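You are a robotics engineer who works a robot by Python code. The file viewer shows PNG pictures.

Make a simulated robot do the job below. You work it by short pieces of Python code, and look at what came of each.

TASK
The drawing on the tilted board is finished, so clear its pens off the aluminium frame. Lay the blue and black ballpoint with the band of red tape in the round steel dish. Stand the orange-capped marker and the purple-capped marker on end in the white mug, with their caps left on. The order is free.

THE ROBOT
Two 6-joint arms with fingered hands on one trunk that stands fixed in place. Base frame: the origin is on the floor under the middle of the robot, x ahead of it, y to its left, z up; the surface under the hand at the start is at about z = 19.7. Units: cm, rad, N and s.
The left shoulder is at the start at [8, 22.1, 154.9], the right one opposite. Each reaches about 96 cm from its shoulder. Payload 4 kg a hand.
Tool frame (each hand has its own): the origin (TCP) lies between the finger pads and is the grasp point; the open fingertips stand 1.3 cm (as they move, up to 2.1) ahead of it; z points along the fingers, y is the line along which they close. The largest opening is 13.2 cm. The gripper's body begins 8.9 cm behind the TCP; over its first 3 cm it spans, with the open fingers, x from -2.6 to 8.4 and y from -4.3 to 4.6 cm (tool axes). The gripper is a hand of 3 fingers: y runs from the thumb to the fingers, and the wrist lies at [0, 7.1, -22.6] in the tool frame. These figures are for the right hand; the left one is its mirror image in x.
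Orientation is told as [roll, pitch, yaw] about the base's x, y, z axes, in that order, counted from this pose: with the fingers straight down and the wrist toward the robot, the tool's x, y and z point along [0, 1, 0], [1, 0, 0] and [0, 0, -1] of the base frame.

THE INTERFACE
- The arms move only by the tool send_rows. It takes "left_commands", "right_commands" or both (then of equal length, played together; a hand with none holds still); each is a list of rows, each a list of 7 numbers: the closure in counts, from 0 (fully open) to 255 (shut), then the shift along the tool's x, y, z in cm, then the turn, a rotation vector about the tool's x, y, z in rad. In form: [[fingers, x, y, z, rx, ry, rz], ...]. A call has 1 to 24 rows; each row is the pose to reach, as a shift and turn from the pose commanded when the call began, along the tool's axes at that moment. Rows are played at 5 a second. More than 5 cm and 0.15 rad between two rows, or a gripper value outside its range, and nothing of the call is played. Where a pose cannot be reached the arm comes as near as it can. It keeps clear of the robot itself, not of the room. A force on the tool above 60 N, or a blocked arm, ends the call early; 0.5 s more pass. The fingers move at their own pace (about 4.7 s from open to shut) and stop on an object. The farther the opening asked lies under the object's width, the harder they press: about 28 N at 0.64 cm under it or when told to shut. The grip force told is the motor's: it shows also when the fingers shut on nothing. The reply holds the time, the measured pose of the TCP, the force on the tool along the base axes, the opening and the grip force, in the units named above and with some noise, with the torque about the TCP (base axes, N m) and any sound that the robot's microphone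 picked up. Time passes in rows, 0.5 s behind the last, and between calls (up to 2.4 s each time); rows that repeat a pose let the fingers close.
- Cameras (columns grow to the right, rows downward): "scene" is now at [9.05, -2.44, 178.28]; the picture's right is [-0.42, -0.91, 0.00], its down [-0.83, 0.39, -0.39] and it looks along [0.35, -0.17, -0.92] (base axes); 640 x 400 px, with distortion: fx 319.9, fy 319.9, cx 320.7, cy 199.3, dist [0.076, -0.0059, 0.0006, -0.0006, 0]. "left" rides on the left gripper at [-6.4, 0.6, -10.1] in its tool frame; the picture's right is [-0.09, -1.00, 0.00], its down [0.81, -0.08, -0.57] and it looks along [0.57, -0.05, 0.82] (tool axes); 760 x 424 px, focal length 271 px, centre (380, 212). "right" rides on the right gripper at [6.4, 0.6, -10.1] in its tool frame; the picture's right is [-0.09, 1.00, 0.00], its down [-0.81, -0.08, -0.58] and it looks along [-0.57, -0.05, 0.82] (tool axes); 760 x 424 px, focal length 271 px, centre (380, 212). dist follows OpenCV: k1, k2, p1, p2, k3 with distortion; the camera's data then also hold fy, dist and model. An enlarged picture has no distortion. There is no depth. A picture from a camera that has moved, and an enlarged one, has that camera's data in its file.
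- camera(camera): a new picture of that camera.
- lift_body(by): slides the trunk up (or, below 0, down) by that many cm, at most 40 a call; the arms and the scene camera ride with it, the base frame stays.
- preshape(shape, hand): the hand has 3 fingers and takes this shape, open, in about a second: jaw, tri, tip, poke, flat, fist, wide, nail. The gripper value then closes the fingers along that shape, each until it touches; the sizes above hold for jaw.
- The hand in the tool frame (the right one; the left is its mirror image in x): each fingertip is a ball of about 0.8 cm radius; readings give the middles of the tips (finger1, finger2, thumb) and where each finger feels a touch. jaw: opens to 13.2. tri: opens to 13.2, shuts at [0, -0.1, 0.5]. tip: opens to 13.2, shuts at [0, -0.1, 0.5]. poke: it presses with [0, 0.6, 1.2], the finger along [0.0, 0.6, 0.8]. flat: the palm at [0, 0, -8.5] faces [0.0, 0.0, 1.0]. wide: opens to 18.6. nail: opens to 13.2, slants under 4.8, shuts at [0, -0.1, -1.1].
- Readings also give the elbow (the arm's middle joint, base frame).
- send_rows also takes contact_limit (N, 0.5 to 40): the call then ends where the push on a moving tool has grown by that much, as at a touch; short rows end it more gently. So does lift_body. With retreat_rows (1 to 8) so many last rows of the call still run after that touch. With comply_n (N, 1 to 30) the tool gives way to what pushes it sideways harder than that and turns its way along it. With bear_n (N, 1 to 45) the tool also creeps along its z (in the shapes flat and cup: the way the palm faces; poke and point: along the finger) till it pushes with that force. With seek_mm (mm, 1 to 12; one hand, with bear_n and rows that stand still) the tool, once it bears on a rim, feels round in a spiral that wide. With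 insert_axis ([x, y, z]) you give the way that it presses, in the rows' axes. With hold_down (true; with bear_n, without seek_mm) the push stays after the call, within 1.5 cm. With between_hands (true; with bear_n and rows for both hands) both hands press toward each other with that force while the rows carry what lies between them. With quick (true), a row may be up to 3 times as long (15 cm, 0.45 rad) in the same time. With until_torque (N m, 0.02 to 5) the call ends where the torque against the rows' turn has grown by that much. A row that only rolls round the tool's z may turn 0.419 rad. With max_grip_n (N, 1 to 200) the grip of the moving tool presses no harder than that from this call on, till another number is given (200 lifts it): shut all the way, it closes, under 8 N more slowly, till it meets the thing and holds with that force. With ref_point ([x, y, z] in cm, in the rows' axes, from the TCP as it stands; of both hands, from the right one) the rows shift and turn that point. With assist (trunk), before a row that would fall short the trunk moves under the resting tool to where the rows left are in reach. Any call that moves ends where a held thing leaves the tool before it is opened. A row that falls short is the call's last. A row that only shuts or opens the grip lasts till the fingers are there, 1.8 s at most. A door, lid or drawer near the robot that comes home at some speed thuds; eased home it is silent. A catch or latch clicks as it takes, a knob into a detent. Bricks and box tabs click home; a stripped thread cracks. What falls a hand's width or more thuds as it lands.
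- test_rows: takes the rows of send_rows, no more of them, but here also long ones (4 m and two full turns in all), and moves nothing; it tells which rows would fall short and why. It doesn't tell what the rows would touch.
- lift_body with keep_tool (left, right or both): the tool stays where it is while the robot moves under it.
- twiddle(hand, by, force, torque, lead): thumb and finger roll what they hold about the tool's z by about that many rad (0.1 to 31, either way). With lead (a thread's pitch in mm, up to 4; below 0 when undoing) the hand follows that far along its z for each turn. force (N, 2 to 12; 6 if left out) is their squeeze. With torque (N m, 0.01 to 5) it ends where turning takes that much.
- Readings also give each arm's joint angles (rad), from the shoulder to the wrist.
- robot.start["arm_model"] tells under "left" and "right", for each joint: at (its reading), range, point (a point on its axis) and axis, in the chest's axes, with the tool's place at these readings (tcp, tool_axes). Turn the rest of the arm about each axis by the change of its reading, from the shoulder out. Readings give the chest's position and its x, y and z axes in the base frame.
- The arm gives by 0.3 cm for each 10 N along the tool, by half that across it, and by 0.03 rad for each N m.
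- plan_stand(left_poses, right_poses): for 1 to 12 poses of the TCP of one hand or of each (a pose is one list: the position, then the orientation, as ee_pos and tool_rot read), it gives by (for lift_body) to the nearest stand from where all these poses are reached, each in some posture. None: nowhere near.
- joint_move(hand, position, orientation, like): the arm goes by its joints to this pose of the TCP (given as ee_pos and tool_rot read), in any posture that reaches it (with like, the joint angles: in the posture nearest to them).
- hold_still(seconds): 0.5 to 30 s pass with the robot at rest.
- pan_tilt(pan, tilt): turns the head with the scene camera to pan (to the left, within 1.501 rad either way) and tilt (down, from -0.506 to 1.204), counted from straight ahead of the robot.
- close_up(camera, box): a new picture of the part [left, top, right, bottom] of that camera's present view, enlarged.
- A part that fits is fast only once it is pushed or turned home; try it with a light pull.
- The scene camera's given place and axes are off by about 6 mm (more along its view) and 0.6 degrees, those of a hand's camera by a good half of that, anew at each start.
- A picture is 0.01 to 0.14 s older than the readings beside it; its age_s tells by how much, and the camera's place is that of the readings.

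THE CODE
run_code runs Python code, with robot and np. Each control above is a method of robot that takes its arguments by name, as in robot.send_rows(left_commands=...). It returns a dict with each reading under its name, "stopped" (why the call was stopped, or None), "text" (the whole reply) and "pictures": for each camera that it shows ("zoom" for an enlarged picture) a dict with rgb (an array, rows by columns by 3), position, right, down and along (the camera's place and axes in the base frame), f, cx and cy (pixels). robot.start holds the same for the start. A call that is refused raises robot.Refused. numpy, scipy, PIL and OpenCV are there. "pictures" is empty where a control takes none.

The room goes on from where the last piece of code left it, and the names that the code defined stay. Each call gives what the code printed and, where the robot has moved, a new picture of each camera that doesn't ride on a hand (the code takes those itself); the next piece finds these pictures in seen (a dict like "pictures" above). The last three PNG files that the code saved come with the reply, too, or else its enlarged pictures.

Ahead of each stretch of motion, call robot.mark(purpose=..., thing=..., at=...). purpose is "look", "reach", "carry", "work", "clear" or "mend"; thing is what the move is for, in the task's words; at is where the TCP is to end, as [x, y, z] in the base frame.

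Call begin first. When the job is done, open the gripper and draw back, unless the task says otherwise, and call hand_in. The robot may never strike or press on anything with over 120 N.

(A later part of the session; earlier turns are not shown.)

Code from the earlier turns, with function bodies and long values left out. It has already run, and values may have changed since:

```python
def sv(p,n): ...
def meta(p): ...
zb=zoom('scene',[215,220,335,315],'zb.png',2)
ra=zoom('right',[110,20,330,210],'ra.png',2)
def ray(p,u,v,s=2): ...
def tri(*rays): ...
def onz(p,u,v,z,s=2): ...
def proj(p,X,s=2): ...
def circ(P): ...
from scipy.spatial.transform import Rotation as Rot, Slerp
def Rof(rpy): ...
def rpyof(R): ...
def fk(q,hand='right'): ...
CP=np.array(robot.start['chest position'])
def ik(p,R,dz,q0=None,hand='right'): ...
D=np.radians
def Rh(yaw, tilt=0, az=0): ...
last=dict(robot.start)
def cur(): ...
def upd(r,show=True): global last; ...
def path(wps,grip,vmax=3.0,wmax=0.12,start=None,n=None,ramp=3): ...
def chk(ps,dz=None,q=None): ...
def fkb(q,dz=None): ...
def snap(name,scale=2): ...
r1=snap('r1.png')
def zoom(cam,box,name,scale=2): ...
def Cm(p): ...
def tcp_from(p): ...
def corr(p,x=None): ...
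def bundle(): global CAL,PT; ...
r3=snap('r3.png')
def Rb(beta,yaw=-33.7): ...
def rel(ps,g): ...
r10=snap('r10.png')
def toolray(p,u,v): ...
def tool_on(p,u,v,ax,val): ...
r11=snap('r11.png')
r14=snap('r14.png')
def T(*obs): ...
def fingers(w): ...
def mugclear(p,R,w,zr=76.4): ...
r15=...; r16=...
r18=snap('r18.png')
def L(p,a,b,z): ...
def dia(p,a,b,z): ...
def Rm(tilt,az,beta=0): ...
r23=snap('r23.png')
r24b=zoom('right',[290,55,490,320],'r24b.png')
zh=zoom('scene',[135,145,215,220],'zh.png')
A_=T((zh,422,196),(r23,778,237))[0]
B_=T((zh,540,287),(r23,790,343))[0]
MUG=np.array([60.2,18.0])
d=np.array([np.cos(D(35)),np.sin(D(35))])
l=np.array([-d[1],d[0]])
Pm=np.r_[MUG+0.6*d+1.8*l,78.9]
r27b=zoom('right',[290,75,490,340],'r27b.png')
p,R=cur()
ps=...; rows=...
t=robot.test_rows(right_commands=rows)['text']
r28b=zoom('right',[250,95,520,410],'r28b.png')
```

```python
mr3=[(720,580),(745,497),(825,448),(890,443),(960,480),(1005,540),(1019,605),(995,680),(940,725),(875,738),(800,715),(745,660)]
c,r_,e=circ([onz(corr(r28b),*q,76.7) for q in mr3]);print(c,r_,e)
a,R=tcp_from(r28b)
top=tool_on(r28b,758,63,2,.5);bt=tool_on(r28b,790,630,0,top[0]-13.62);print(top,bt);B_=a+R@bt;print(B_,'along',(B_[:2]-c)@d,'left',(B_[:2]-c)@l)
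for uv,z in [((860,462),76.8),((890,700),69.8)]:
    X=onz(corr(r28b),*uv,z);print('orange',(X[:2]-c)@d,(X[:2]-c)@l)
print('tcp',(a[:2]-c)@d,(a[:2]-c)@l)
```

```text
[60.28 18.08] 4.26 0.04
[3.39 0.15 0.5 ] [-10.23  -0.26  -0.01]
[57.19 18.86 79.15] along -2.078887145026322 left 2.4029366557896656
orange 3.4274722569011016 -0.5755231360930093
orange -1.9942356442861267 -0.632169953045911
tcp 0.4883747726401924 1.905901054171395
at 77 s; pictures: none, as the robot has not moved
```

```python
p,R=cur();sh=np.r_[0.4*d-0.7*l,0]
print(mugclear(np.r_[a[:2]-c,78.5]+sh,R,2.2,zr=76.8))
zs=list(np.arange(.5,9.1,.5))+[9.35,9.65,9.9,10.1,10.3,10.45]
rows=[[255,*map(float,R.T@(sh*min(1,z/2)+[0,0,-z])),0,0,0] for z in zs]
upd(robot.send_rows(right_commands=rows,contact_limit=2))
r29b=zoom('right',[250,95,520,410],'r29b.png');print(tcp_from(r29b)[0])
```

```text
0.2917573318849309
t: 82.0
right_ee_pos: [60.08, 19.62, 78.76]
right_tool_rot: [1.314, 0.002, -1.047]
right_wrist_force: [0.1, -0.1, 0.6]
right_torque: [0.03, -0.01, 0.0]
right_gripper_width: 0.85
right_gripper_force: 4.0
right_shape: jaw
right_fingertips: [[1.14, 1.12, 0.58], [-1.2, 1.2, 0.48], [-0.03, -1.27, 0.4]]
right_touch: [[1.17, 0.64, 0.53], [-1.08, 0.55, 0.54], [0.03, -0.55, 0.52]]
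right_joint angles: [-0.588, 0.209, 0.0, 1.143, 1.539, -0.637, 0.061]
right_elbow: [17.45, -15.68, 95.69]
right joints allow a turn about the tool's z of: [1.047, -4.538]
trunk travel left (down, up): [-56.9, 27.1]
chest position: [0.26, 0.18, 131.56]
stopped in row 24 (right hand): the force on the tool changed by as much as was asked; the commanded pose now lies on the row's line, as far along as the tool got
r29b.png (424, 760, 3) {'f': 364.9, 'cx': 373.3, 'cy': 157.5}
[60.19 19.63 78.78]
at 82 s; pictures: scene, r29b.png
```

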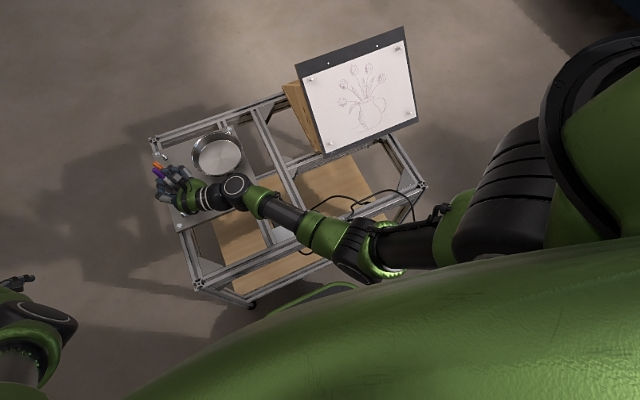

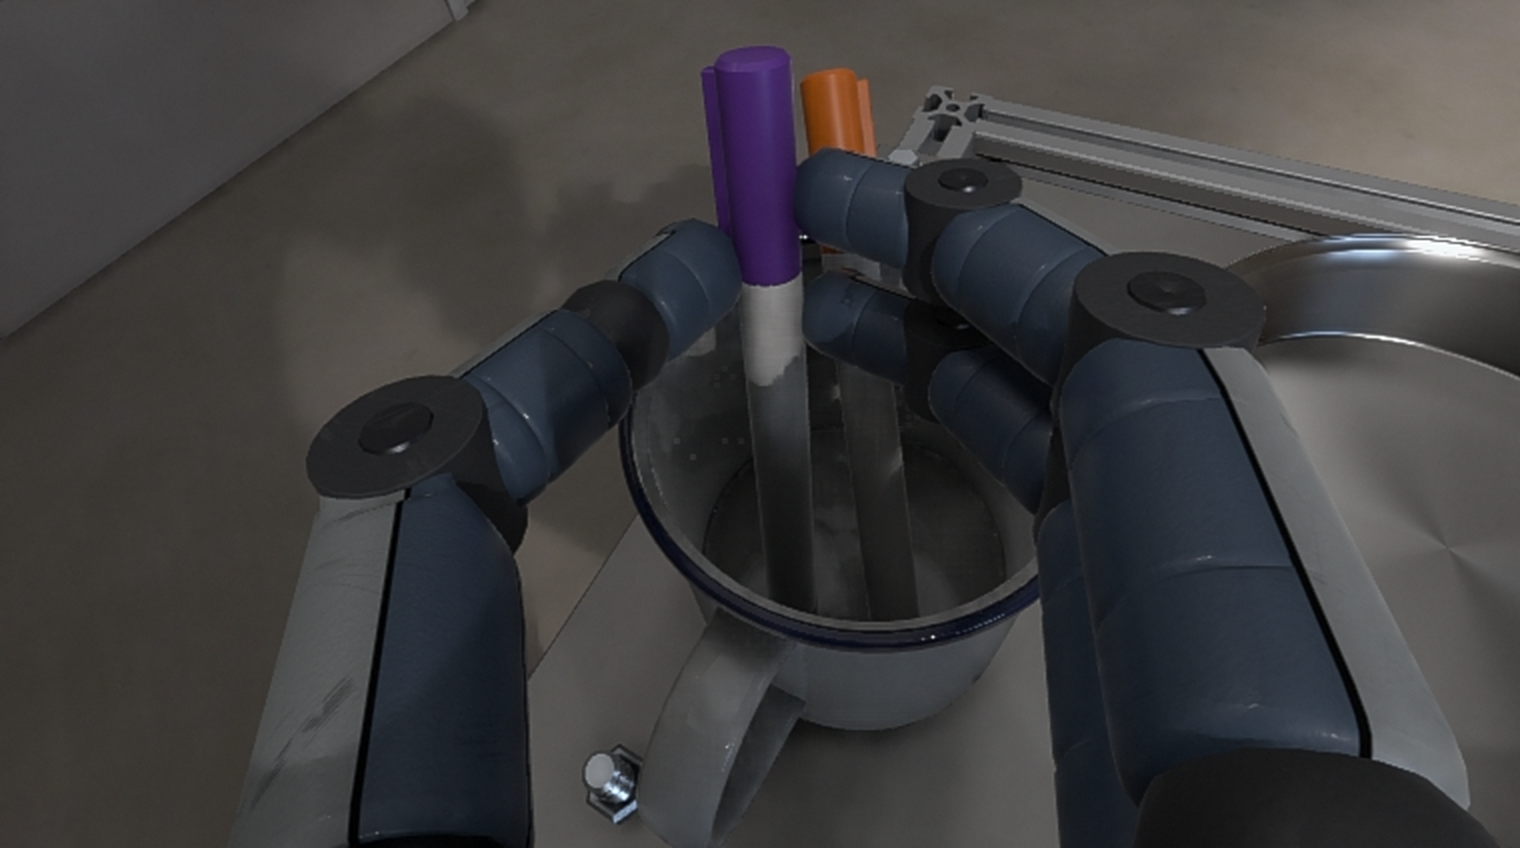

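```python
p,R=cur()
robot.mark(purpose='clear',thing='purple-capped marker',at=list(map(float,p+R@[1.3,0,-4.5])))
upd(robot.send_rows(right_commands=[[212,0,0,0,0,0,0]]*2+[[212,.2,0,-.5,0,0,0],[212,.6,0,-1.7,0,0,0],[212,1.0,0,-3.2,0,0,0],[212,1.3,0,-4.5,0,0,0]]))
r30b=zoom('right',[250,60,520,380],'r30b.png')
zi=zoom('scene',[250,140,450,300],'zi.png')
```

```text
t: 84.5
right_ee_pos: [56.77, 17.55, 81.33]
right_tool_rot: [1.312, 0.002, -1.047]
right_wrist_force: [0.8, -0.6, 0.3]
right_torque: [0.01, 0.04, -0.01]
right_gripper_width: 2.13
right_gripper_force: 0.1
right_shape: jaw
right_fingertips: [[1.09, 1.93, 0.56], [-1.17, 1.96, 0.49], [-0.05, -2.05, 0.43]]
right_joint angles: [-0.592, 0.073, 0.0, 1.391, 1.388, -0.646, 0.25]
right_elbow: [13.42, -18.19, 94.36]
right joints allow a turn about the tool's z of: [1.047, -4.712]
trunk travel left (down, up): [-56.9, 27.1]
chest position: [0.22, 0.15, 131.56]
r30b.png (424, 760, 3) {'f': 359.2, 'cx': 373.4, 'cy': 201.4}
zi.png (397, 640, 3) {'f': 798.2, 'cx': 248.2, 'cy': 147.5}
at 85 s; pictures: scene, r30b.png, zi.png
```

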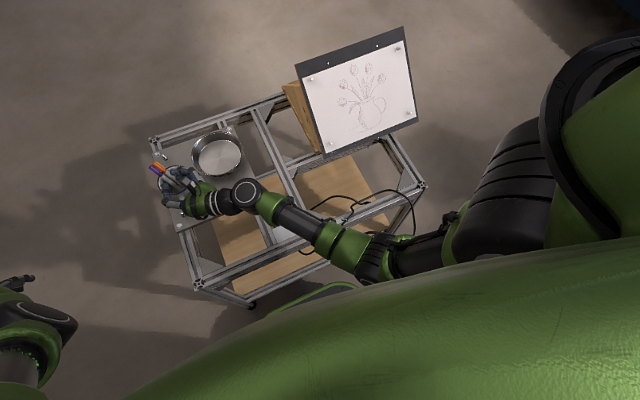

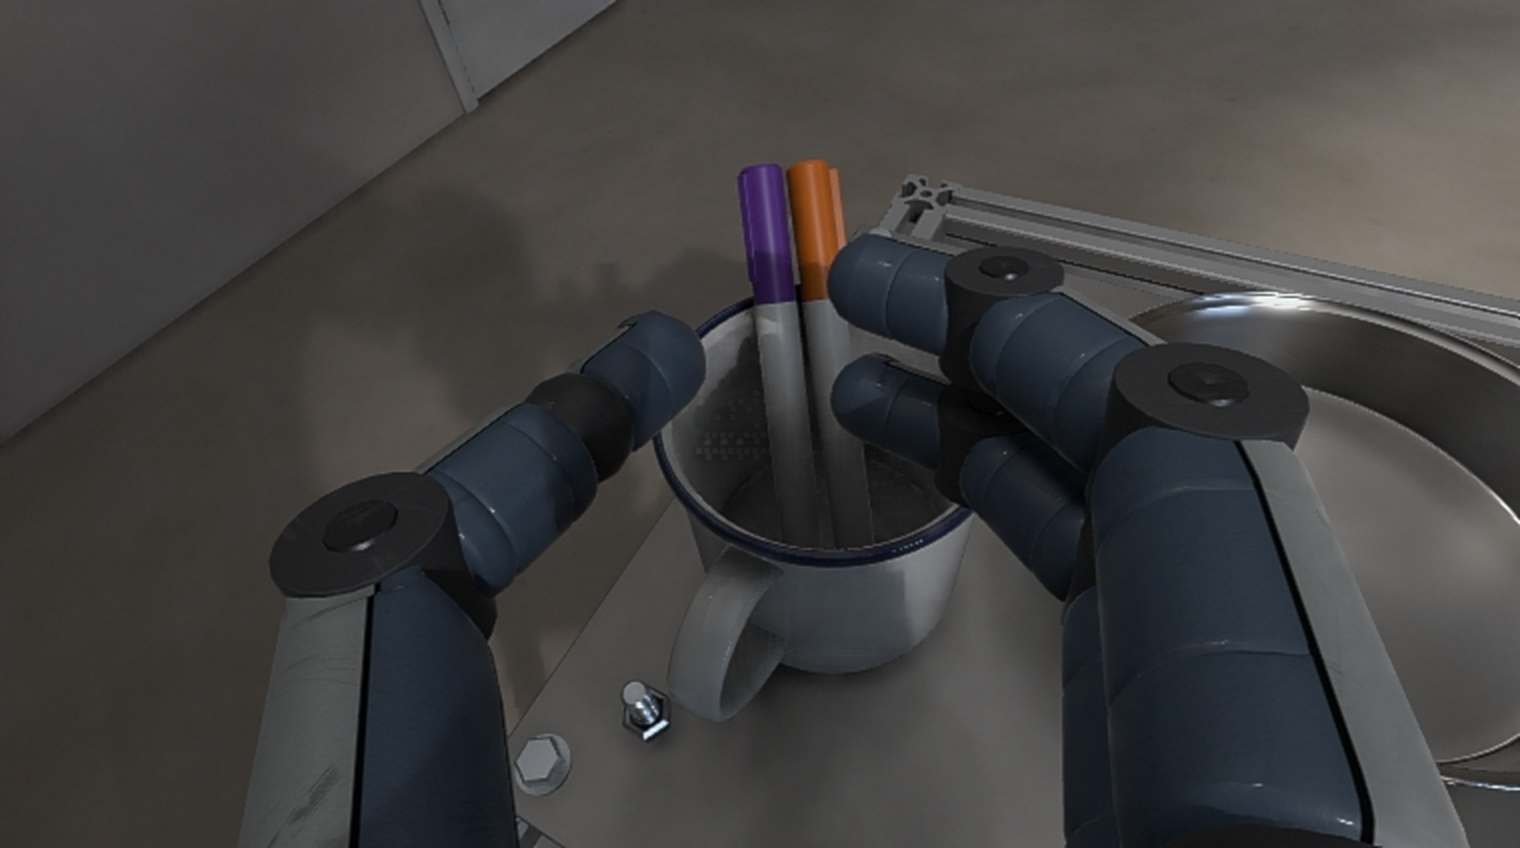

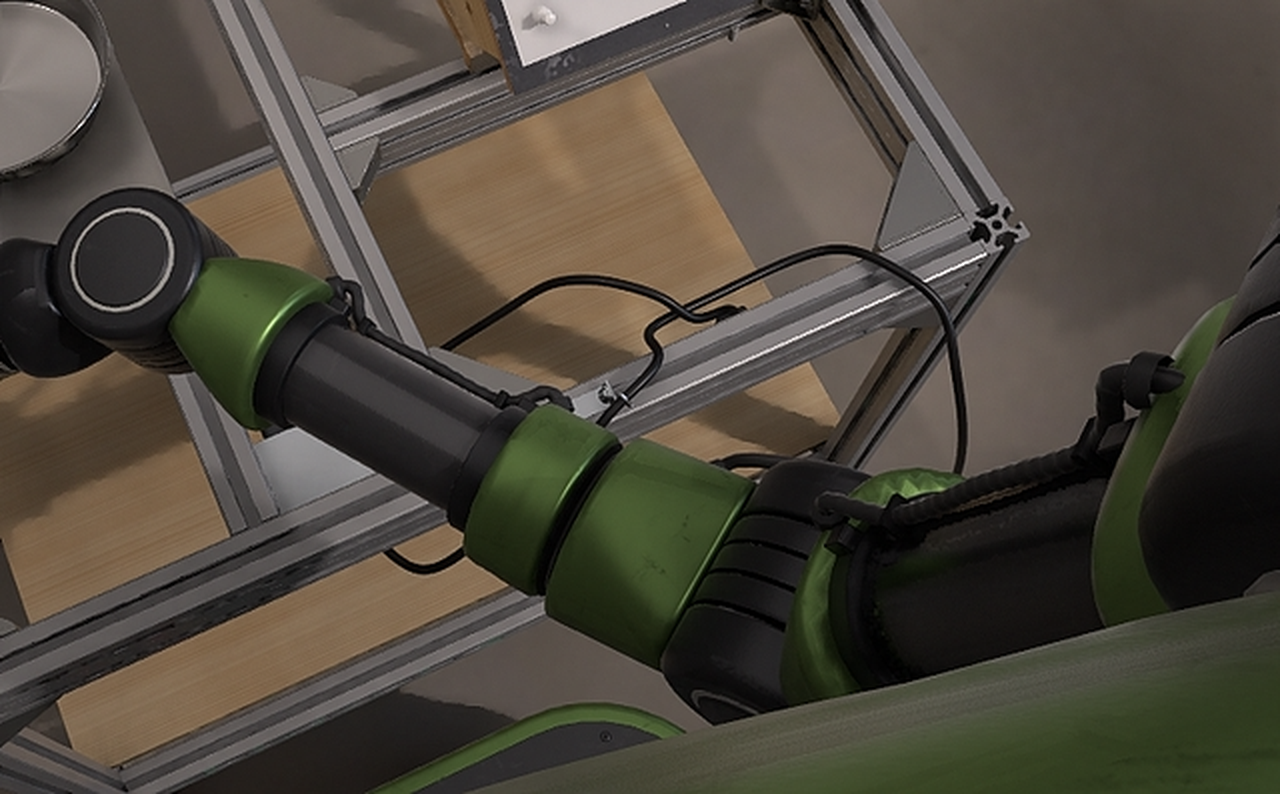

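```python
print('deck front',[onz(corr(r24b),*uv,26.5) for uv in [(760,272),(1050,236)]],'green low',[onz(corr(r24b),1050,180,z) for z in (20,23)],'dark',[onz(corr(r24b),900,145,z) for z in (3,10,15)])
print('deck side r3',[onz(corr(r3),*uv,26.5) for uv in [(520,210),(450,290),(400,345),(350,368),(300,362),(235,335)]])
print('deck r10',[onz(corr(r10),*uv,26.5) for uv in [(30,0),(100,90),(115,170),(90,250),(0,370)]])
print('outer r10',[onz(corr(r10),*uv,20) for uv in [(100,0),(175,90),(185,180),(140,280),(0,425)]])
print('screw',T((r10,84,153),(r1,541,127)),T((r10,84,153),(r11,28,170)))
print('hang cam',[T((r18,*a),(r16,*b)) for a,b in [((1131,235),(1237,235)),((1143,182),(1255,185))]],T((r18,1131,235),(ra,866,295)))
print('hang cam ra',[onz(corr(ra),*uv,58) for uv in [(850,240),(866,297),(835,312)]])
print('black box',T((r18,342,88),(r16,472,65),(r15,551,60)),'grey',T((r18,358,243),(r16,477,185),(r15,548,149)))
print('lower rail',[onz(corr(r24b),*uv,19.7) for uv in [(608,66),(612,113),(1160,5),(1165,50)]])
print('lower rail scene',[onz(corr(zb),*uv,19.7) for uv in [(800,542),(800,590),(1280,313),(1280,360)]])
print('lower rail corner',T((r24b,610,112),(zb,497,722)),T((r24b,560,70),(zb,415,650)))
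print('near cable',T((r14,300,283),(zb,1090,295)),[onz(corr(zb),930,411,z) for z in (58,62)])
# apparent radii of the arm
p,R,pts=fkb(last['right_joint angles']);zic=corr(zi)
for n,X,w in [('wrist',pts[5],150),('forearm',.5*(pts[5]+pts[4]),112),('fore2',pts[4],180),('elbow',pts[3],240)]:
    print(n,X,proj(zic,X),w/2/(2*zi['f'])*((X-zic['position'])@zic['along']))
```

```text
deck front [array([23.02, 11.88, 26.5 ]), array([23.47, -7.03, 26.5 ])] green low [array([25.13, -8.83, 20.  ]), array([26.01, -7.82, 23.  ])] dark [array([24.42, -1.25,  3.  ]), array([26.11, -0.07, 10.  ]), array([27.32,  0.78, 15.  ])]
deck side r3 [array([ 12.42, -22.38,  26.5 ]), array([  0.6 , -22.65,  26.5 ]), array([ -8.97, -22.74,  26.5 ]), array([-15.83, -20.76,  26.5 ]), array([-19.33, -16.94,  26.5 ]), array([-21.39, -11.1 ,  26.5 ])]
deck r10 [array([ 22.18, -15.05,  26.5 ]), array([ 20.12, -18.75,  26.5 ]), array([ 16.44, -21.17,  26.5 ]), array([ 11.21, -22.54,  26.5 ]), array([  1.68, -22.99,  26.5 ])]
outer r10 [array([ 23.93, -15.55,  20.  ]), array([ 21.93, -20.23,  20.  ]), array([ 16.92, -23.35,  20.  ]), array([  8.73, -24.94,  20.  ]), array([ -5.61, -24.37,  20.  ])]
screw (array([ 16.52, -19.81,  26.99]), [0.08, 0.08]) (array([ 16.32, -19.87,  26.18]), [0.07, 0.07])
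hang cam [(array([ 35.17, -30.34,  57.42]), [0.0, 0.0]), (array([ 37.28, -30.57,  57.09]), [0.17, 0.17])] (array([ 35.1 , -32.74,  54.82]), [1.02, 1.02])
hang cam ra [array([ 37.88, -30.48,  58.  ]), array([ 37.73, -32.3 ,  58.  ]), array([ 36.44, -32.67,  58.  ])]
black box (array([44.89, -1.01, 59.58]), [0.08, 0.03, 0.06]) grey (array([41.3 ,  0.35, 59.69]), [0.03, 0.05, 0.07])
lower rail [array([35.32, 20.6 , 19.7 ]), array([32.49, 20.84, 19.7 ]), array([ 35.2 , -14.67,  19.7 ]), array([ 32.56, -15.45,  19.7 ])]
lower rail scene [array([34.06,  0.86, 19.7 ]), array([31.61,  1.91, 19.7 ]), array([ 34.19, -30.02,  19.7 ]), array([ 31.72, -28.75,  19.7 ])]
lower rail corner (array([32.38, 20.65, 18.62]), [0.46, 0.46]) (array([36.41, 21.98, 27.52]), [0.33, 0.33])
near cable (array([ 30.72, -14.99,  66.53]), [0.2, 0.2]) [array([30.79, -7.18, 58.  ]), array([30.07, -7.  , 62.  ])]
wrist [41.37  0.29 87.02] [161.97 286.79] 3.4450428731030844
forearm [31.77 -6.15 88.26] [371.55 401.4 ] 2.4511314885584734
fore2 [ 22.17 -12.6   89.51] [602.93 527.94] 3.7445854797856772
elbow [ 13.48 -18.44  94.45] [854.27 636.11] 4.492879786585118
at 85 s; pictures: none, as the robot has not moved
```

```python
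BOX={'near rail':([32,-48,61],[35.1,23.7,67.1]),'cross1':([35,-12,61],[82,-8.9,67.1]),'cross2':([35,-2,61],[82,1.5,67.1]),'right rail':([35,-48,61],[82,-45,67.1]),'cross y':([54,-45,61],[58.5,-12,67.1]),
'post':([31.8,-48,5],[35,-45,67]),'post gus':([32,-45,55],[35,-39,61]),'hang cam':([34.8,-33.3,56.3],[38.3,-29.8,62]),'grey box':([33,-11,57],[45.5,1,62]),'cable near':([29,-22,58],[32,-3,69]),'clip':([31,-26,67],[35,-18,70]),
'cable in':([35,-30,58.5],[45,-10,66]),'cable down':([23.5,-47,5],[30.5,-40,68]),'shelf':([32,-45,16],[84,22,19.7]),'plate':([49,-2.3,67],[78,24,71]),'mug':([53,13.5,68],[66,24,81]),
'board1':([49,-52,73],[56,-19,80]),'board2':([55,-52,67],[62,-18,87]),'board3':([61,-52,67],[80,-18,94])}
def spheres(q,dz,w=2.2,pen=None):
    p,R,pts=fkb(q,dz);S=[]
    def cap(a,b,r1,r2,n,name):
        for s in np.linspace(0,1,n): S.append((a*(1-s)+b*s,r1*(1-s)+r2*s,name))
    cap(pts[1],pts[3],6,5.5,10,'upper');cap(pts[3],pts[4],5.8,4.5,4,'elbow');cap(pts[4],pts[5],4.3,3.5,8,'fore');cap(pts[5],p+R@[0,0,-13.5],4.8,4.3,5,'wrist')
    cap(p+R@[0,0,-13.5],p+R@[0,0,-11],4.6,4.6,2,'palm');S.append((p+R@[7,.6,-11],2.2,'cam'))
    for f in fingers(w): S.append((p+R@f[:3],f[3],'finger'))
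    if pen: cap(p+R@[pen[0],0,.5],p+R@[pen[1],0,.5],.6,.6,10,'pen')
    return S
def clear(q,dz,w=2.2,pen=None,skip=()):
    best=(99,'','')
    for c,r,n in spheres(q,dz,w,pen):
        for k,(lo,hi) in BOX.items():
            if k in skip: continue
            dd=np.linalg.norm(np.maximum(0,np.maximum(np.array(lo)-c,c-np.array(hi))))-r
            if dd<best[0]: best=(round(float(dd),1),n,k)
        h=max(0,np.linalg.norm(np.maximum(0,np.abs(c[:2])-[13,12]))-13.5);dd=np.hypot(h,max(0,c[2]-27))-r
        if dd<best[0]: best=(round(float(dd),1),n,'base')
    return best
def chk2(ps,dz=None,q=None,step=1,**k):
    dz=last['chest position'][2]-CP[2] if dz is None else dz
    q=last['right_joint angles'] if q is None else q
    for i,(p,R) in enumerate(ps):
        q,e=ik(p,R,dz,q)
        if i%step==0 or i==len(ps)-1: print(p,q,e,clear(q,dz,**k))
    return q
rowsA,psA=path([([47,8,82],Rm(50,24,3)),([34,-9,80],Rb(14,-42)@Rot.from_euler('y',D(16)).as_matrix()),([22,-22,75.6],Rb(20,-15))],212,vmax=3.4,wmax=.12)
print(len(rowsA));q=chk2(psA,step=2)
print(robot.test_rows(right_commands=rowsA[:24])['text'])
for dz in np.arange(-24,-69,-4): print(dz,clear(q,dz))
PB=np.array([51.1,-20.3,20.25])
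rowsB,psB=path([([31,-22,29.5],Rb(20,-20)),([42,-21.3,27.5],Rb(12,-30)),([PB[0],PB[1],25.5],Rb(2,-35))],212,start=(psA[-1][0]-[0,0,44.6],psA[-1][1]),vmax=2.6)
print(len(rowsB));q=chk2(psB,-68,q,skip=('shelf',))
```

```text
18
[55.93 16.81 81.44] [-0.6   0.05  0.    1.45  1.3  -0.64  0.37] 0.0 (-1.0, 'finger', 'mug')
[51.84 13.02 81.84] [-0.62 -0.08  0.    1.71  0.91 -0.7   0.89] 0.0 (0.8, 'finger', 'mug')
[47.18  8.2  82.  ] [-0.61 -0.19  0.    1.95  0.65 -0.91  1.27] 0.0 (6.2, 'finger', 'mug')
[42.95  2.99 81.75] [-0.53 -0.25  0.    2.1   0.6  -1.23  1.36] 0.0 (10.5, 'finger', 'plate')
[39.11 -2.31 81.11] [-0.43 -0.29  0.    2.19  0.6  -1.57  1.29] 0.0 (12.3, 'finger', 'cable near')
[35.18 -7.56 80.26] [-0.33 -0.33  0.    2.24  0.57 -1.84  1.15] 0.0 (9.7, 'finger', 'cable near')
[ 30.89 -12.6   79.17] [-0.26 -0.43  0.    2.3   0.47 -2.    0.93] 0.0 (8.3, 'finger', 'cable near')
[ 26.49 -17.4   77.55] [-0.17 -0.58  0.    2.34  0.3  -2.01  0.65] 0.44 (7.2, 'finger', 'clip')
[ 22.75 -21.25  75.94] [-0.05 -0.68  0.    2.35  0.14 -1.99  0.37] 0.0 (7.3, 'finger', 'cable near')
[ 22.  -22.   75.6] [-0.03 -0.71  0.    2.35  0.11 -1.97  0.31] 0.0 (7.5, 'finger', 'cable near')
every row is in reach
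right fingertips at the last pose, as now bent (base frame): [[24.4, -21.5, 75.3], [23.7, -23.8, 75.4], [20.4, -21.7, 74.2]]
-24 (6.9, 'finger', 'cable near')
-28 (4.4, 'finger', 'cable near')
-32 (3.2, 'finger', 'cable near')
-36 (3.1, 'finger', 'cable near')
-40 (3.1, 'finger', 'cable near')
-44 (3.1, 'finger', 'cable near')
-48 (3.3, 'finger', 'cable near')
-52 (3.4, 'wrist', 'cable near')
-56 (3.2, 'wrist', 'cable near')
-60 (3.2, 'wrist', 'cable near')
-64 (3.2, 'wrist', 'cable near')
-68 (1.9, 'finger', 'base')
14
[ 22.81 -22.    30.87] [-0.03 -0.68  0.    2.34  0.11 -1.99  0.32] 0.0 (1.9, 'finger', 'base')
[ 24.44 -22.    30.6 ] [-0.03 -0.63  0.    2.31  0.11 -2.01  0.34] 0.0 (1.6, 'finger', 'base')
[ 26.89 -22.    30.2 ] [-0.03 -0.57  0.    2.26  0.12 -2.01  0.37] 0.32 (0.8, 'wrist', 'cable near')
[ 29.33 -22.    29.79] [-0.03 -0.51  0.    2.21  0.13 -2.01  0.4 ] 0.66 (0.4, 'wrist', 'cable near')
[ 31.77 -21.99  29.37] [-0.03 -0.44  0.    2.15  0.14 -2.01  0.43] 1.08 (0.8, 'wrist', 'cable near')
[ 34.2  -21.91  28.94] [-0.03 -0.37  0.    2.08  0.16 -2.01  0.47] 1.6 (1.6, 'wrist', 'cable near')
[ 36.63 -21.75  28.51] [-0.02 -0.29  0.    2.    0.19 -2.01  0.52] 2.17 (2.8, 'wrist', 'cable in')
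[ 39.06 -21.55  28.07] [-0.02 -0.22  0.    1.91  0.22 -2.01  0.57] 2.72 (3.6, 'wrist', 'cable in')
[ 41.48 -21.34  27.6 ] [-0.01 -0.13  0.    1.81  0.26 -2.01  0.61] 3.19 (4.5, 'wrist', 'cable in')
[ 43.9  -21.13  27.11] [-0.01 -0.04  0.    1.7   0.29 -2.01  0.65] 3.53 (5.3, 'wrist', 'cable in')
[ 46.31 -20.88  26.6 ] [ 0.    0.05  0.    1.57  0.33 -2.01  0.67] 3.67 (6.6, 'wrist', 'cable in')
[ 48.71 -20.6   26.06] [ 0.01  0.16  0.    1.41  0.36 -2.01  0.68] 3.52 (5.8, 'elbow', 'cable near')
[ 50.3  -20.4   25.69] [ 0.02  0.24  0.    1.3   0.38 -2.01  0.68] 3.21 (4.0, 'elbow', 'cable near')
[ 51.1 -20.3  25.5] [ 0.02  0.28  0.    1.24  0.39 -2.01  0.69] 2.97 (2.9, 'elbow', 'cable near')
at 85 s; pictures: scene
```

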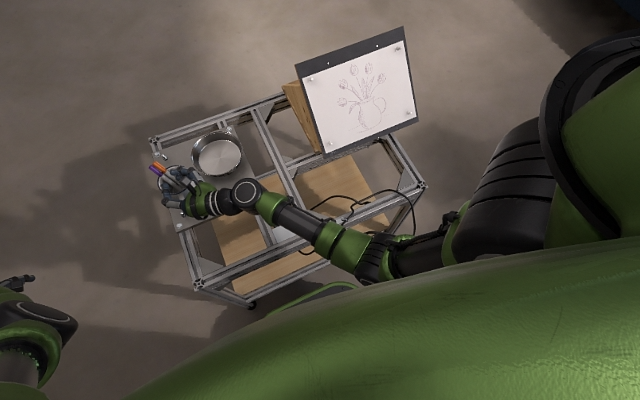

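```python
BOX['cable near']=([29.3,-13,58],[32,-3,67]);BOX['cable near2']=([30,-22,64],[32,-13,69])
qs=[0,-.2,0,1.8,.2,-1.9,.5]
for dz in (-64,-65,-66):
    print('dz',dz)
    chk2([([51.1,-20.3,24],Rb(8,-35)),([51.1,-20.3,21.2],Rb(2,-35)),([47,-21,21.2],Rb(2,-35)),([43,-22,21.2],Rb(2,-30)),([39,-23,21.2],Rb(2,-18)),([36,-24,21.2],Rb(2,-5)),([34,-24.5,21.2],Rb(2,0)),([32.6,-24.5,20.8],Rb(21,0))],dz,qs,skip=('shelf',))
rowsA,psA=path([([47,8,82],Rm(50,24,3)),([34,-9,79.5],Rb(20,-42)@Rot.from_euler('y',D(16)).as_matrix()),([23,-22.3,74],Rb(28,-15))],212,vmax=3.4,wmax=.12)
print(len(rowsA));q=chk2(psA,step=2)
print(robot.test_rows(right_commands=rowsA[:24])['text'])
print([clear(q,dz) for dz in np.arange(-24,-66,-4)])
rowsB,psB=path([([32,-22.2,28.5],Rb(30,-20)),([42,-21.3,25.5],Rb(22,-30)),([PB[0]-.5,PB[1]+.3,24],Rb(8,-35))],212,start=(psA[-1][0]-[0,0,42],psA[-1][1]),vmax=2.6)
print(len(rowsB));q=chk2(psB,-65.4,q,skip=('shelf',))
```

```text
dz -64
[51.1, -20.3, 24] [ 0.01  0.24  0.    1.2   0.32 -1.9   0.64] 0.0 (4.5, 'fore', 'cable in')
[51.1, -20.3, 21.2] [ 0.04  0.35  0.    0.95  0.36 -1.86  0.58] 0.0 (2.3, 'elbow', 'near rail')
[47, -21, 21.2] [ 0.06  0.21  0.    1.14  0.35 -1.92  0.58] 0.0 (6.3, 'fore', 'hang cam')
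[43, -22, 21.2] [ 0.08  0.1   0.    1.29  0.3  -1.98  0.48] 0.0 (7.2, 'fore', 'hang cam')
[39, -23, 21.2] [ 0.07 -0.    0.    1.39  0.16 -2.01  0.26] 1.03 (8.6, 'fore', 'hang cam')
[36, -24, 21.2] [ 0.07 -0.08  0.    1.46  0.01 -2.01  0.02] 1.62 (6.8, 'finger', 'base')
[34, -24.5, 21.2] [ 0.08 -0.14  0.    1.52 -0.05 -2.01 -0.09] 1.56 (5.6, 'finger', 'base')
[32.6, -24.5, 20.8] [ 0.1  -0.36  0.    1.75 -0.03 -1.71 -0.1 ] 0.0 (3.1, 'palm', 'base')
dz -65
[51.1, -20.3, 24] [ 0.01  0.24  0.    1.24  0.33 -1.93  0.65] 0.0 (5.1, 'fore', 'cable in')
[51.1, -20.3, 21.2] [ 0.04  0.33  0.    1.    0.36 -1.89  0.59] 0.0 (3.4, 'elbow', 'cable in')
[47, -21, 21.2] [ 0.06  0.2   0.    1.19  0.36 -1.95  0.59] 0.0 (6.8, 'fore', 'hang cam')
[43, -22, 21.2] [ 0.07  0.09  0.    1.32  0.3  -2.01  0.49] 0.2 (7.8, 'fore', 'hang cam')
[39, -23, 21.2] [ 0.07 -0.02  0.    1.42  0.17 -2.01  0.27] 1.79 (8.6, 'finger', 'base')
[36, -24, 21.2] [ 0.07 -0.1   0.    1.5   0.01 -2.01  0.02] 2.36 (6.7, 'finger', 'base')
[34, -24.5, 21.2] [ 0.08 -0.16  0.    1.55 -0.05 -2.01 -0.09] 2.28 (5.6, 'finger', 'base')
[32.6, -24.5, 20.8] [ 0.1  -0.37  0.    1.78 -0.03 -1.74 -0.1 ] 0.0 (3.1, 'palm', 'base')
dz -66
[51.1, -20.3, 24] [ 0.01  0.23  0.    1.28  0.33 -1.96  0.66] 0.0 (5.8, 'fore', 'cable in')
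[51.1, -20.3, 21.2] [ 0.04  0.32  0.    1.05  0.36 -1.93  0.6 ] 0.0 (4.4, 'elbow', 'cable in')
[47, -21, 21.2] [ 0.06  0.19  0.    1.23  0.36 -1.98  0.6 ] 0.0 (7.4, 'fore', 'hang cam')
[43, -22, 21.2] [ 0.07  0.08  0.    1.35  0.3  -2.01  0.51] 0.96 (8.6, 'fore', 'hang cam')
[39, -23, 21.2] [ 0.07 -0.03  0.    1.45  0.17 -2.01  0.28] 2.54 (8.6, 'finger', 'base')
[36, -24, 21.2] [ 0.07 -0.12  0.    1.53  0.01 -2.01  0.02] 3.09 (6.6, 'finger', 'base')
[34, -24.5, 21.2] [ 0.08 -0.17  0.    1.59 -0.05 -2.01 -0.09] 2.98 (5.5, 'finger', 'base')
[32.6, -24.5, 20.8] [ 0.1  -0.38  0.    1.82 -0.03 -1.77 -0.11] 0.0 (3.1, 'palm', 'base')
18
[55.93 16.81 81.45] [-0.6   0.05  0.    1.45  1.3  -0.64  0.37] 0.0 (-1.0, 'finger', 'mug')
[51.82 13.   81.85] [-0.61 -0.08  0.    1.72  0.92 -0.7   0.89] 0.0 (0.8, 'finger', 'mug')
[47.14  8.15 82.  ] [-0.61 -0.19  0.    1.95  0.65 -0.91  1.28] 0.0 (6.2, 'finger', 'mug')
[42.88  2.95 81.68] [-0.55 -0.25  0.    2.1   0.56 -1.23  1.37] 0.0 (10.5, 'finger', 'plate')
[39.09 -2.19 80.91] [-0.48 -0.3   0.    2.19  0.53 -1.53  1.31] 0.0 (12.0, 'finger', 'cross2')
[35.26 -7.39 79.86] [-0.42 -0.36  0.    2.25  0.46 -1.76  1.17] 0.0 (10.8, 'finger', 'near rail')
[ 31.15 -12.55  78.49] [-0.36 -0.47  0.    2.31  0.36 -1.87  0.96] 0.0 (7.5, 'finger', 'cable near2')
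[ 27.06 -17.51  76.46] [-0.26 -0.63  0.    2.33  0.23 -1.84  0.68] 0.0 (6.4, 'finger', 'clip')
[ 23.68 -21.51  74.43] [-0.12 -0.75  0.    2.32  0.1  -1.76  0.41] 0.0 (6.3, 'finger', 'clip')
[ 23.  -22.3  74. ] [-0.08 -0.77  0.    2.31  0.07 -1.74  0.35] 0.0 (6.4, 'finger', 'cable near2')
every row is in reach
right fingertips at the last pose, as now bent (base frame): [[25.3, -21.8, 74.0], [24.7, -24.1, 74.1], [21.6, -22.0, 72.4]]
[(5.9, 'finger', 'cable near2'), (4.1, 'finger', 'cable near2'), (3.5, 'finger', 'cable near2'), (3.5, 'finger', 'cable near2'), (4.0, 'finger', 'cable near2'), (5.6, 'finger', 'cable near2'), (6.9, 'cam', 'cable near'), (6.4, 'wrist', 'cable near2'), (6.4, 'wrist', 'cable near2'), (6.9, 'wrist', 'cable near2'), (4.1, 'finger', 'base')]
14
[ 23.74 -22.3   31.68] [-0.08 -0.75  0.    2.3   0.07 -1.74  0.36] 0.0 (2.4, 'finger', 'base')
[ 25.22 -22.29  31.06] [-0.08 -0.7   0.    2.26  0.07 -1.74  0.37] 0.0 (2.0, 'finger', 'base')
[ 27.46 -22.27  30.16] [-0.09 -0.64  0.    2.21  0.07 -1.74  0.39] 0.0 (2.1, 'finger', 'base')
[ 29.72 -22.24  29.3 ] [-0.09 -0.58  0.    2.15  0.07 -1.74  0.41] 0.0 (2.2, 'finger', 'base')
[ 32.  -22.2  28.5] [-0.09 -0.51  0.    2.1   0.07 -1.74  0.44] 0.0 (2.5, 'finger', 'base')
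[ 34.29 -22.1   27.73] [-0.08 -0.44  0.    2.03  0.09 -1.76  0.48] 0.0 (3.3, 'finger', 'base')
[ 36.57 -21.91  26.98] [-0.08 -0.36  0.    1.96  0.1  -1.78  0.52] 0.0 (3.8, 'wrist', 'cable in')
[ 38.88 -21.66  26.29] [-0.07 -0.27  0.    1.88  0.13 -1.81  0.56] 0.0 (4.0, 'wrist', 'cable in')
[ 41.2  -21.39  25.68] [-0.06 -0.18  0.    1.79  0.16 -1.85  0.6 ] 0.0 (4.5, 'wrist', 'cable in')
[ 43.54 -21.11  25.17] [-0.04 -0.09  0.    1.68  0.2  -1.89  0.62] 0.0 (4.9, 'wrist', 'cable in')
[ 45.89 -20.78  24.72] [-0.02  0.01  0.    1.57  0.25 -1.92  0.64] 0.0 (5.4, 'wrist', 'cable in')
[ 48.24 -20.41  24.32] [-0.01  0.11  0.    1.43  0.29 -1.94  0.65] 0.0 (6.2, 'fore', 'cable in')
[ 49.81 -20.14  24.1 ] [-0.    0.18  0.    1.33  0.32 -1.95  0.66] 0.0 (5.9, 'fore', 'cable in')
[ 50.6 -20.   24. ] [ 0.    0.22  0.    1.27  0.33 -1.95  0.66] 0.0 (5.5, 'fore', 'cable in')
at 85 s; pictures: scene
```

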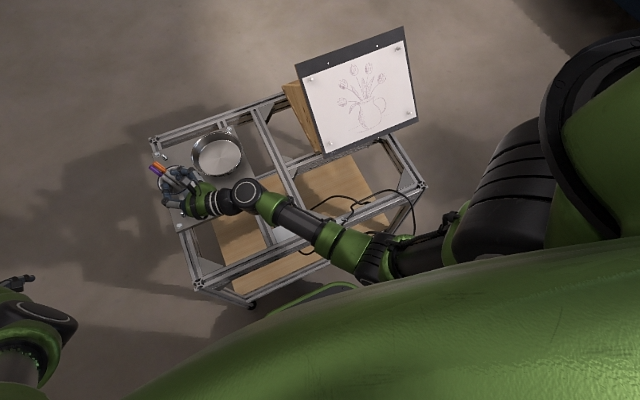

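```python
robot.mark(purpose='mend',thing='blue and black ballpoint with the band of red tape',at=[51.1,-20.3,21.2])
upd(robot.send_rows(right_commands=rowsA))
zj=zoom('scene',[130,110,450,320],'zj.png')
r31=snap('r31.png')
r=robot.camera(camera='left');sv(r['pictures']['left'],'l1.png');print(last['left_ee_pos'],last['left_elbow'])
```

```text
t: 89.0
right_ee_pos: [23.01, -22.45, 73.66]
right_tool_rot: [0.001, -0.491, -0.261]
right_wrist_force: [0.1, -0.8, 0.1]
right_torque: [-0.01, 0.02, 0.01]
right_gripper_width: 2.13
right_gripper_force: 0.1
right_shape: jaw
right_fingertips: [[1.09, 1.93, 0.56], [-1.17, 1.96, 0.49], [-0.05, -2.05, 0.43]]
right_joint angles: [-0.058, -0.771, 0.0, 2.302, 0.068, -1.726, 0.323]
right_elbow: [-15.68, -23.27, 101.96]
right joints allow a turn about the tool's z of: [0.349, -2.967]
trunk travel left (down, up): [-56.9, 27.1]
chest position: [0.26, 0.05, 131.75]
zj.png (397, 640, 3) {'f': 610.1, 'cx': 375.2, 'cy': 169.2}
[44.12, 59.27, 70.64] [26.01, 37.75, 102.42]
at 89 s; pictures: scene, zj.png, r31.png, l1.png
```

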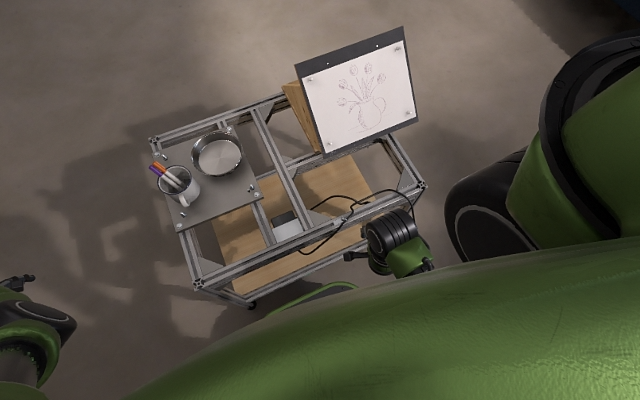

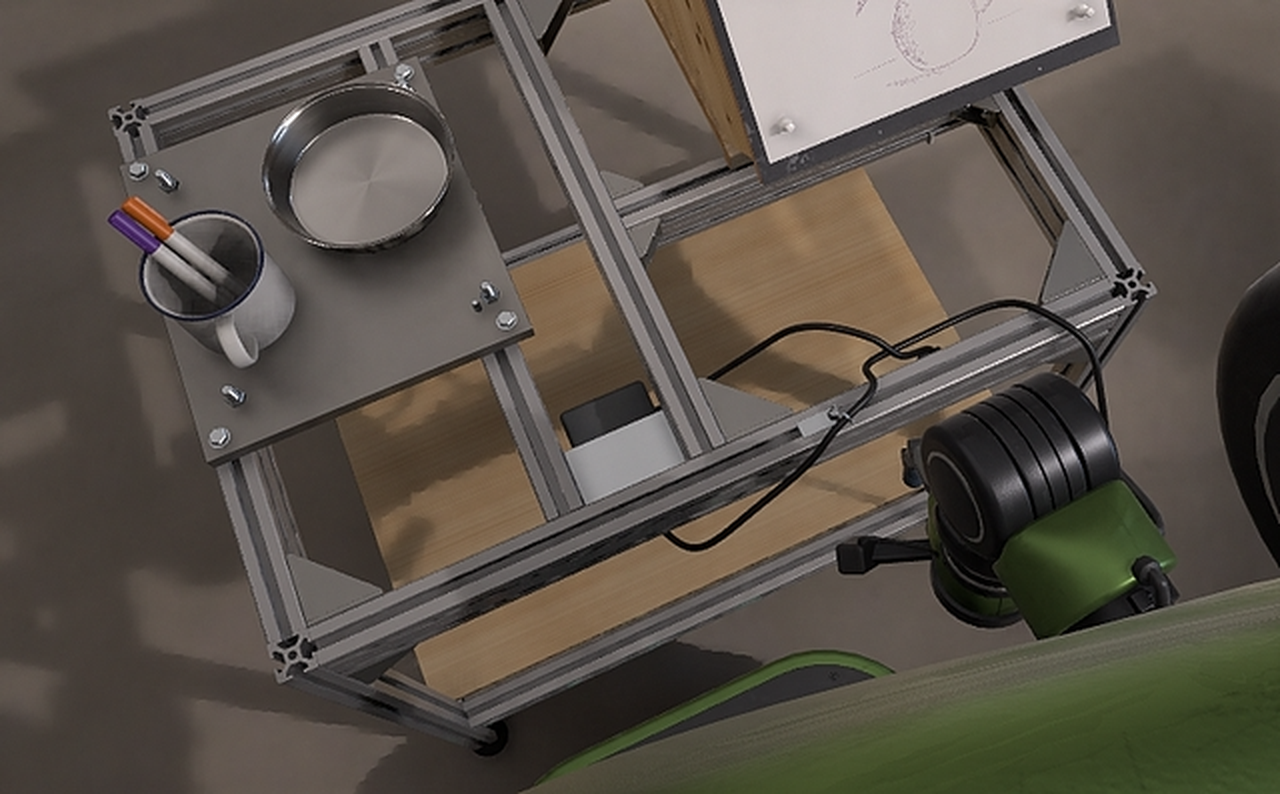

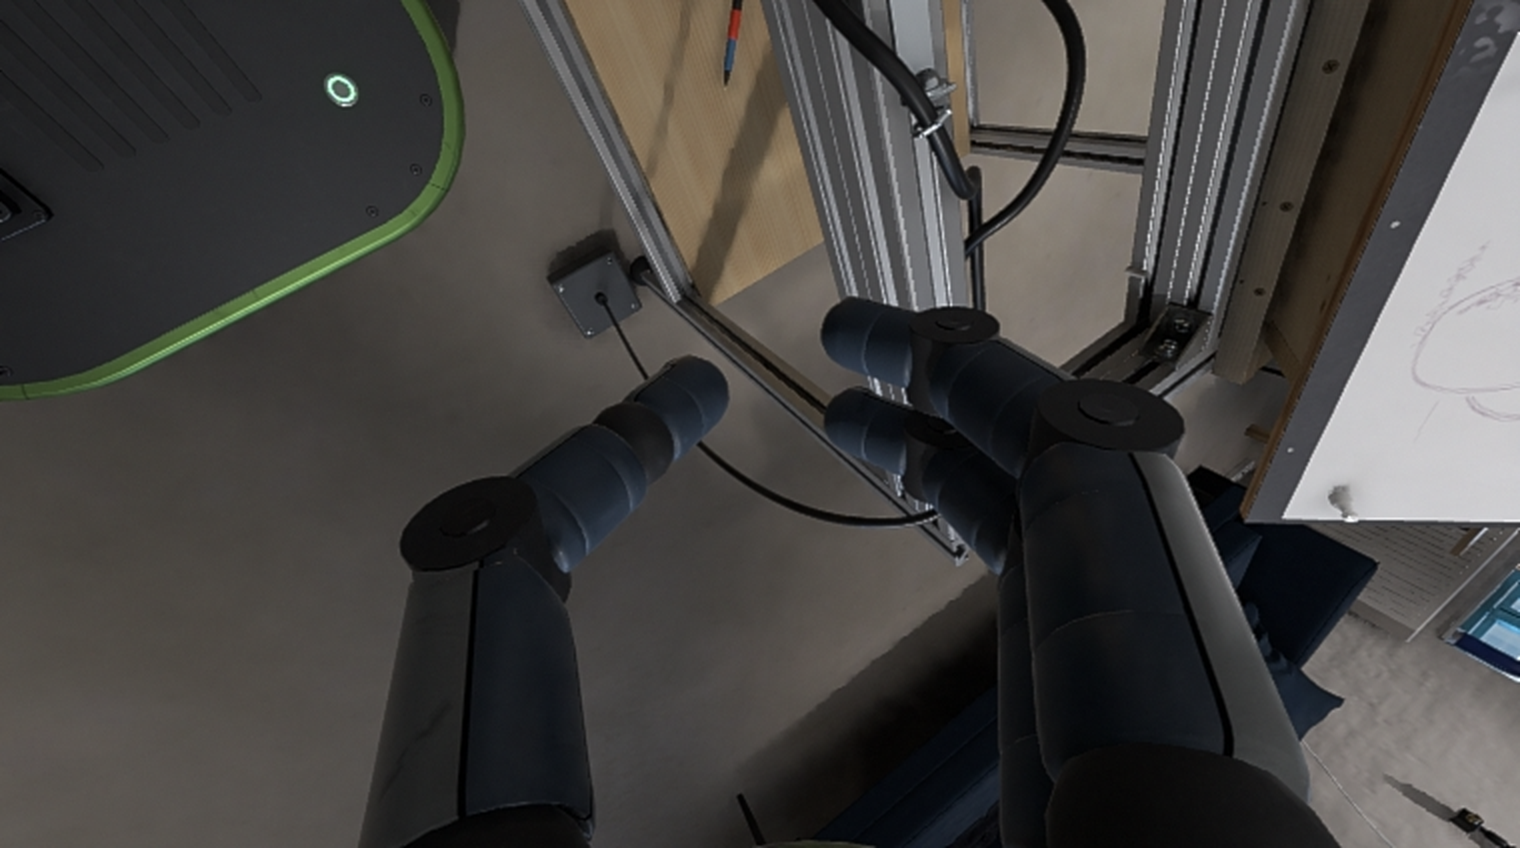

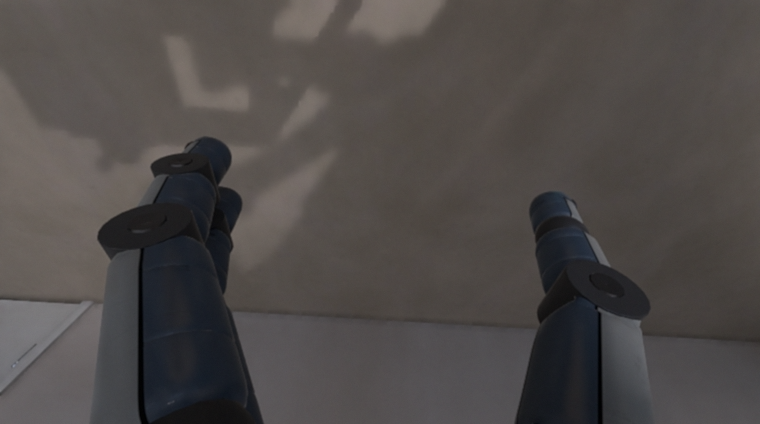

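```python
r=upd(robot.lift_body(by=-21.5),False);print(r['stopped'],r['right_ee_pos'],r['right_wrist_force'])
r32=snap('r32.png')
if not r['stopped']:
    r=upd(robot.lift_body(by=-20));print(r['left_ee_pos'],r['left_wrist_force'])
r33=snap('r33.png')
rowsB,psB=path([([32,-22.2,28.5],Rb(30,-20)),([42,-21.3,25.7],Rb(22,-30)),([PB[0]-.5,PB[1]+.3,24.3],Rb(8,-35))],207,vmax=2.6)
q=chk2(psB,skip=('shelf',),step=2);print(robot.test_rows(right_commands=rowsB)['text'])
zk=zoom('scene',[230,150,450,320],'zk.png')
```

```text
None [22.97, -22.45, 52.11] [-0.7, 0.0, -0.9]
t: 95.3
right_ee_pos: [22.97, -22.39, 32.05]
right_tool_rot: [0.001, -0.491, -0.261]
right_wrist_force: [-0.3, 0.0, -0.9]
right_torque: [0.02, 0.0, 0.0]
right_gripper_width: 2.13
right_gripper_force: 0.0
right_shape: jaw
right_fingertips: [[1.09, 1.93, 0.56], [-1.17, 1.96, 0.49], [-0.05, -2.05, 0.43]]
right_joint angles: [-0.059, -0.77, 0.0, 2.302, 0.068, -1.728, 0.325]
right_elbow: [-15.04, -23.52, 60.52]
trunk travel left (down, up): [-15.4, 68.6]
chest position: [0.19, 0.13, 90.09]
[44.05, 59.27, 29.23] [0.9, -0.8, -0.2]
[ 23.7  -22.39  31.72] [-0.08 -0.75  0.    2.28  0.07 -1.73  0.35] 0.0 (2.5, 'finger', 'base')
[ 27.41 -22.33  30.17] [-0.08 -0.64  0.    2.19  0.07 -1.72  0.39] 0.0 (2.1, 'finger', 'base')
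[ 31.95 -22.2   28.52] [-0.09 -0.51  0.    2.08  0.07 -1.72  0.44] 0.0 (2.4, 'finger', 'base')
[ 36.54 -21.89  27.08] [-0.08 -0.36  0.    1.94  0.1  -1.77  0.52] 0.0 (3.7, 'wrist', 'cable in')
[ 41.19 -21.39  25.87] [-0.06 -0.18  0.    1.77  0.16 -1.84  0.59] 0.0 (4.3, 'wrist', 'cable in')
[ 45.89 -20.78  24.97] [-0.03  0.01  0.    1.55  0.24 -1.91  0.63] 0.0 (5.2, 'wrist', 'cable in')
[ 49.81 -20.14  24.39] [-0.    0.19  0.    1.32  0.32 -1.94  0.65] 0.0 (5.4, 'fore', 'cable in')
[ 50.6 -20.   24.3] [ 0.    0.22  0.    1.26  0.33 -1.94  0.66] 0.0 (5.0, 'fore', 'cable in')
every row is in reach
right fingertips at the last pose, as now bent (base frame): [[52.9, -20.1, 24.1], [51.5, -22.1, 24.2], [49.0, -18.9, 23.7]]
zk.png (397, 640, 3) {'f': 753.1, 'cx': 275.6, 'cy': 115.7}
at 95 s; pictures: scene, r32.png, r33.png, zk.png
```

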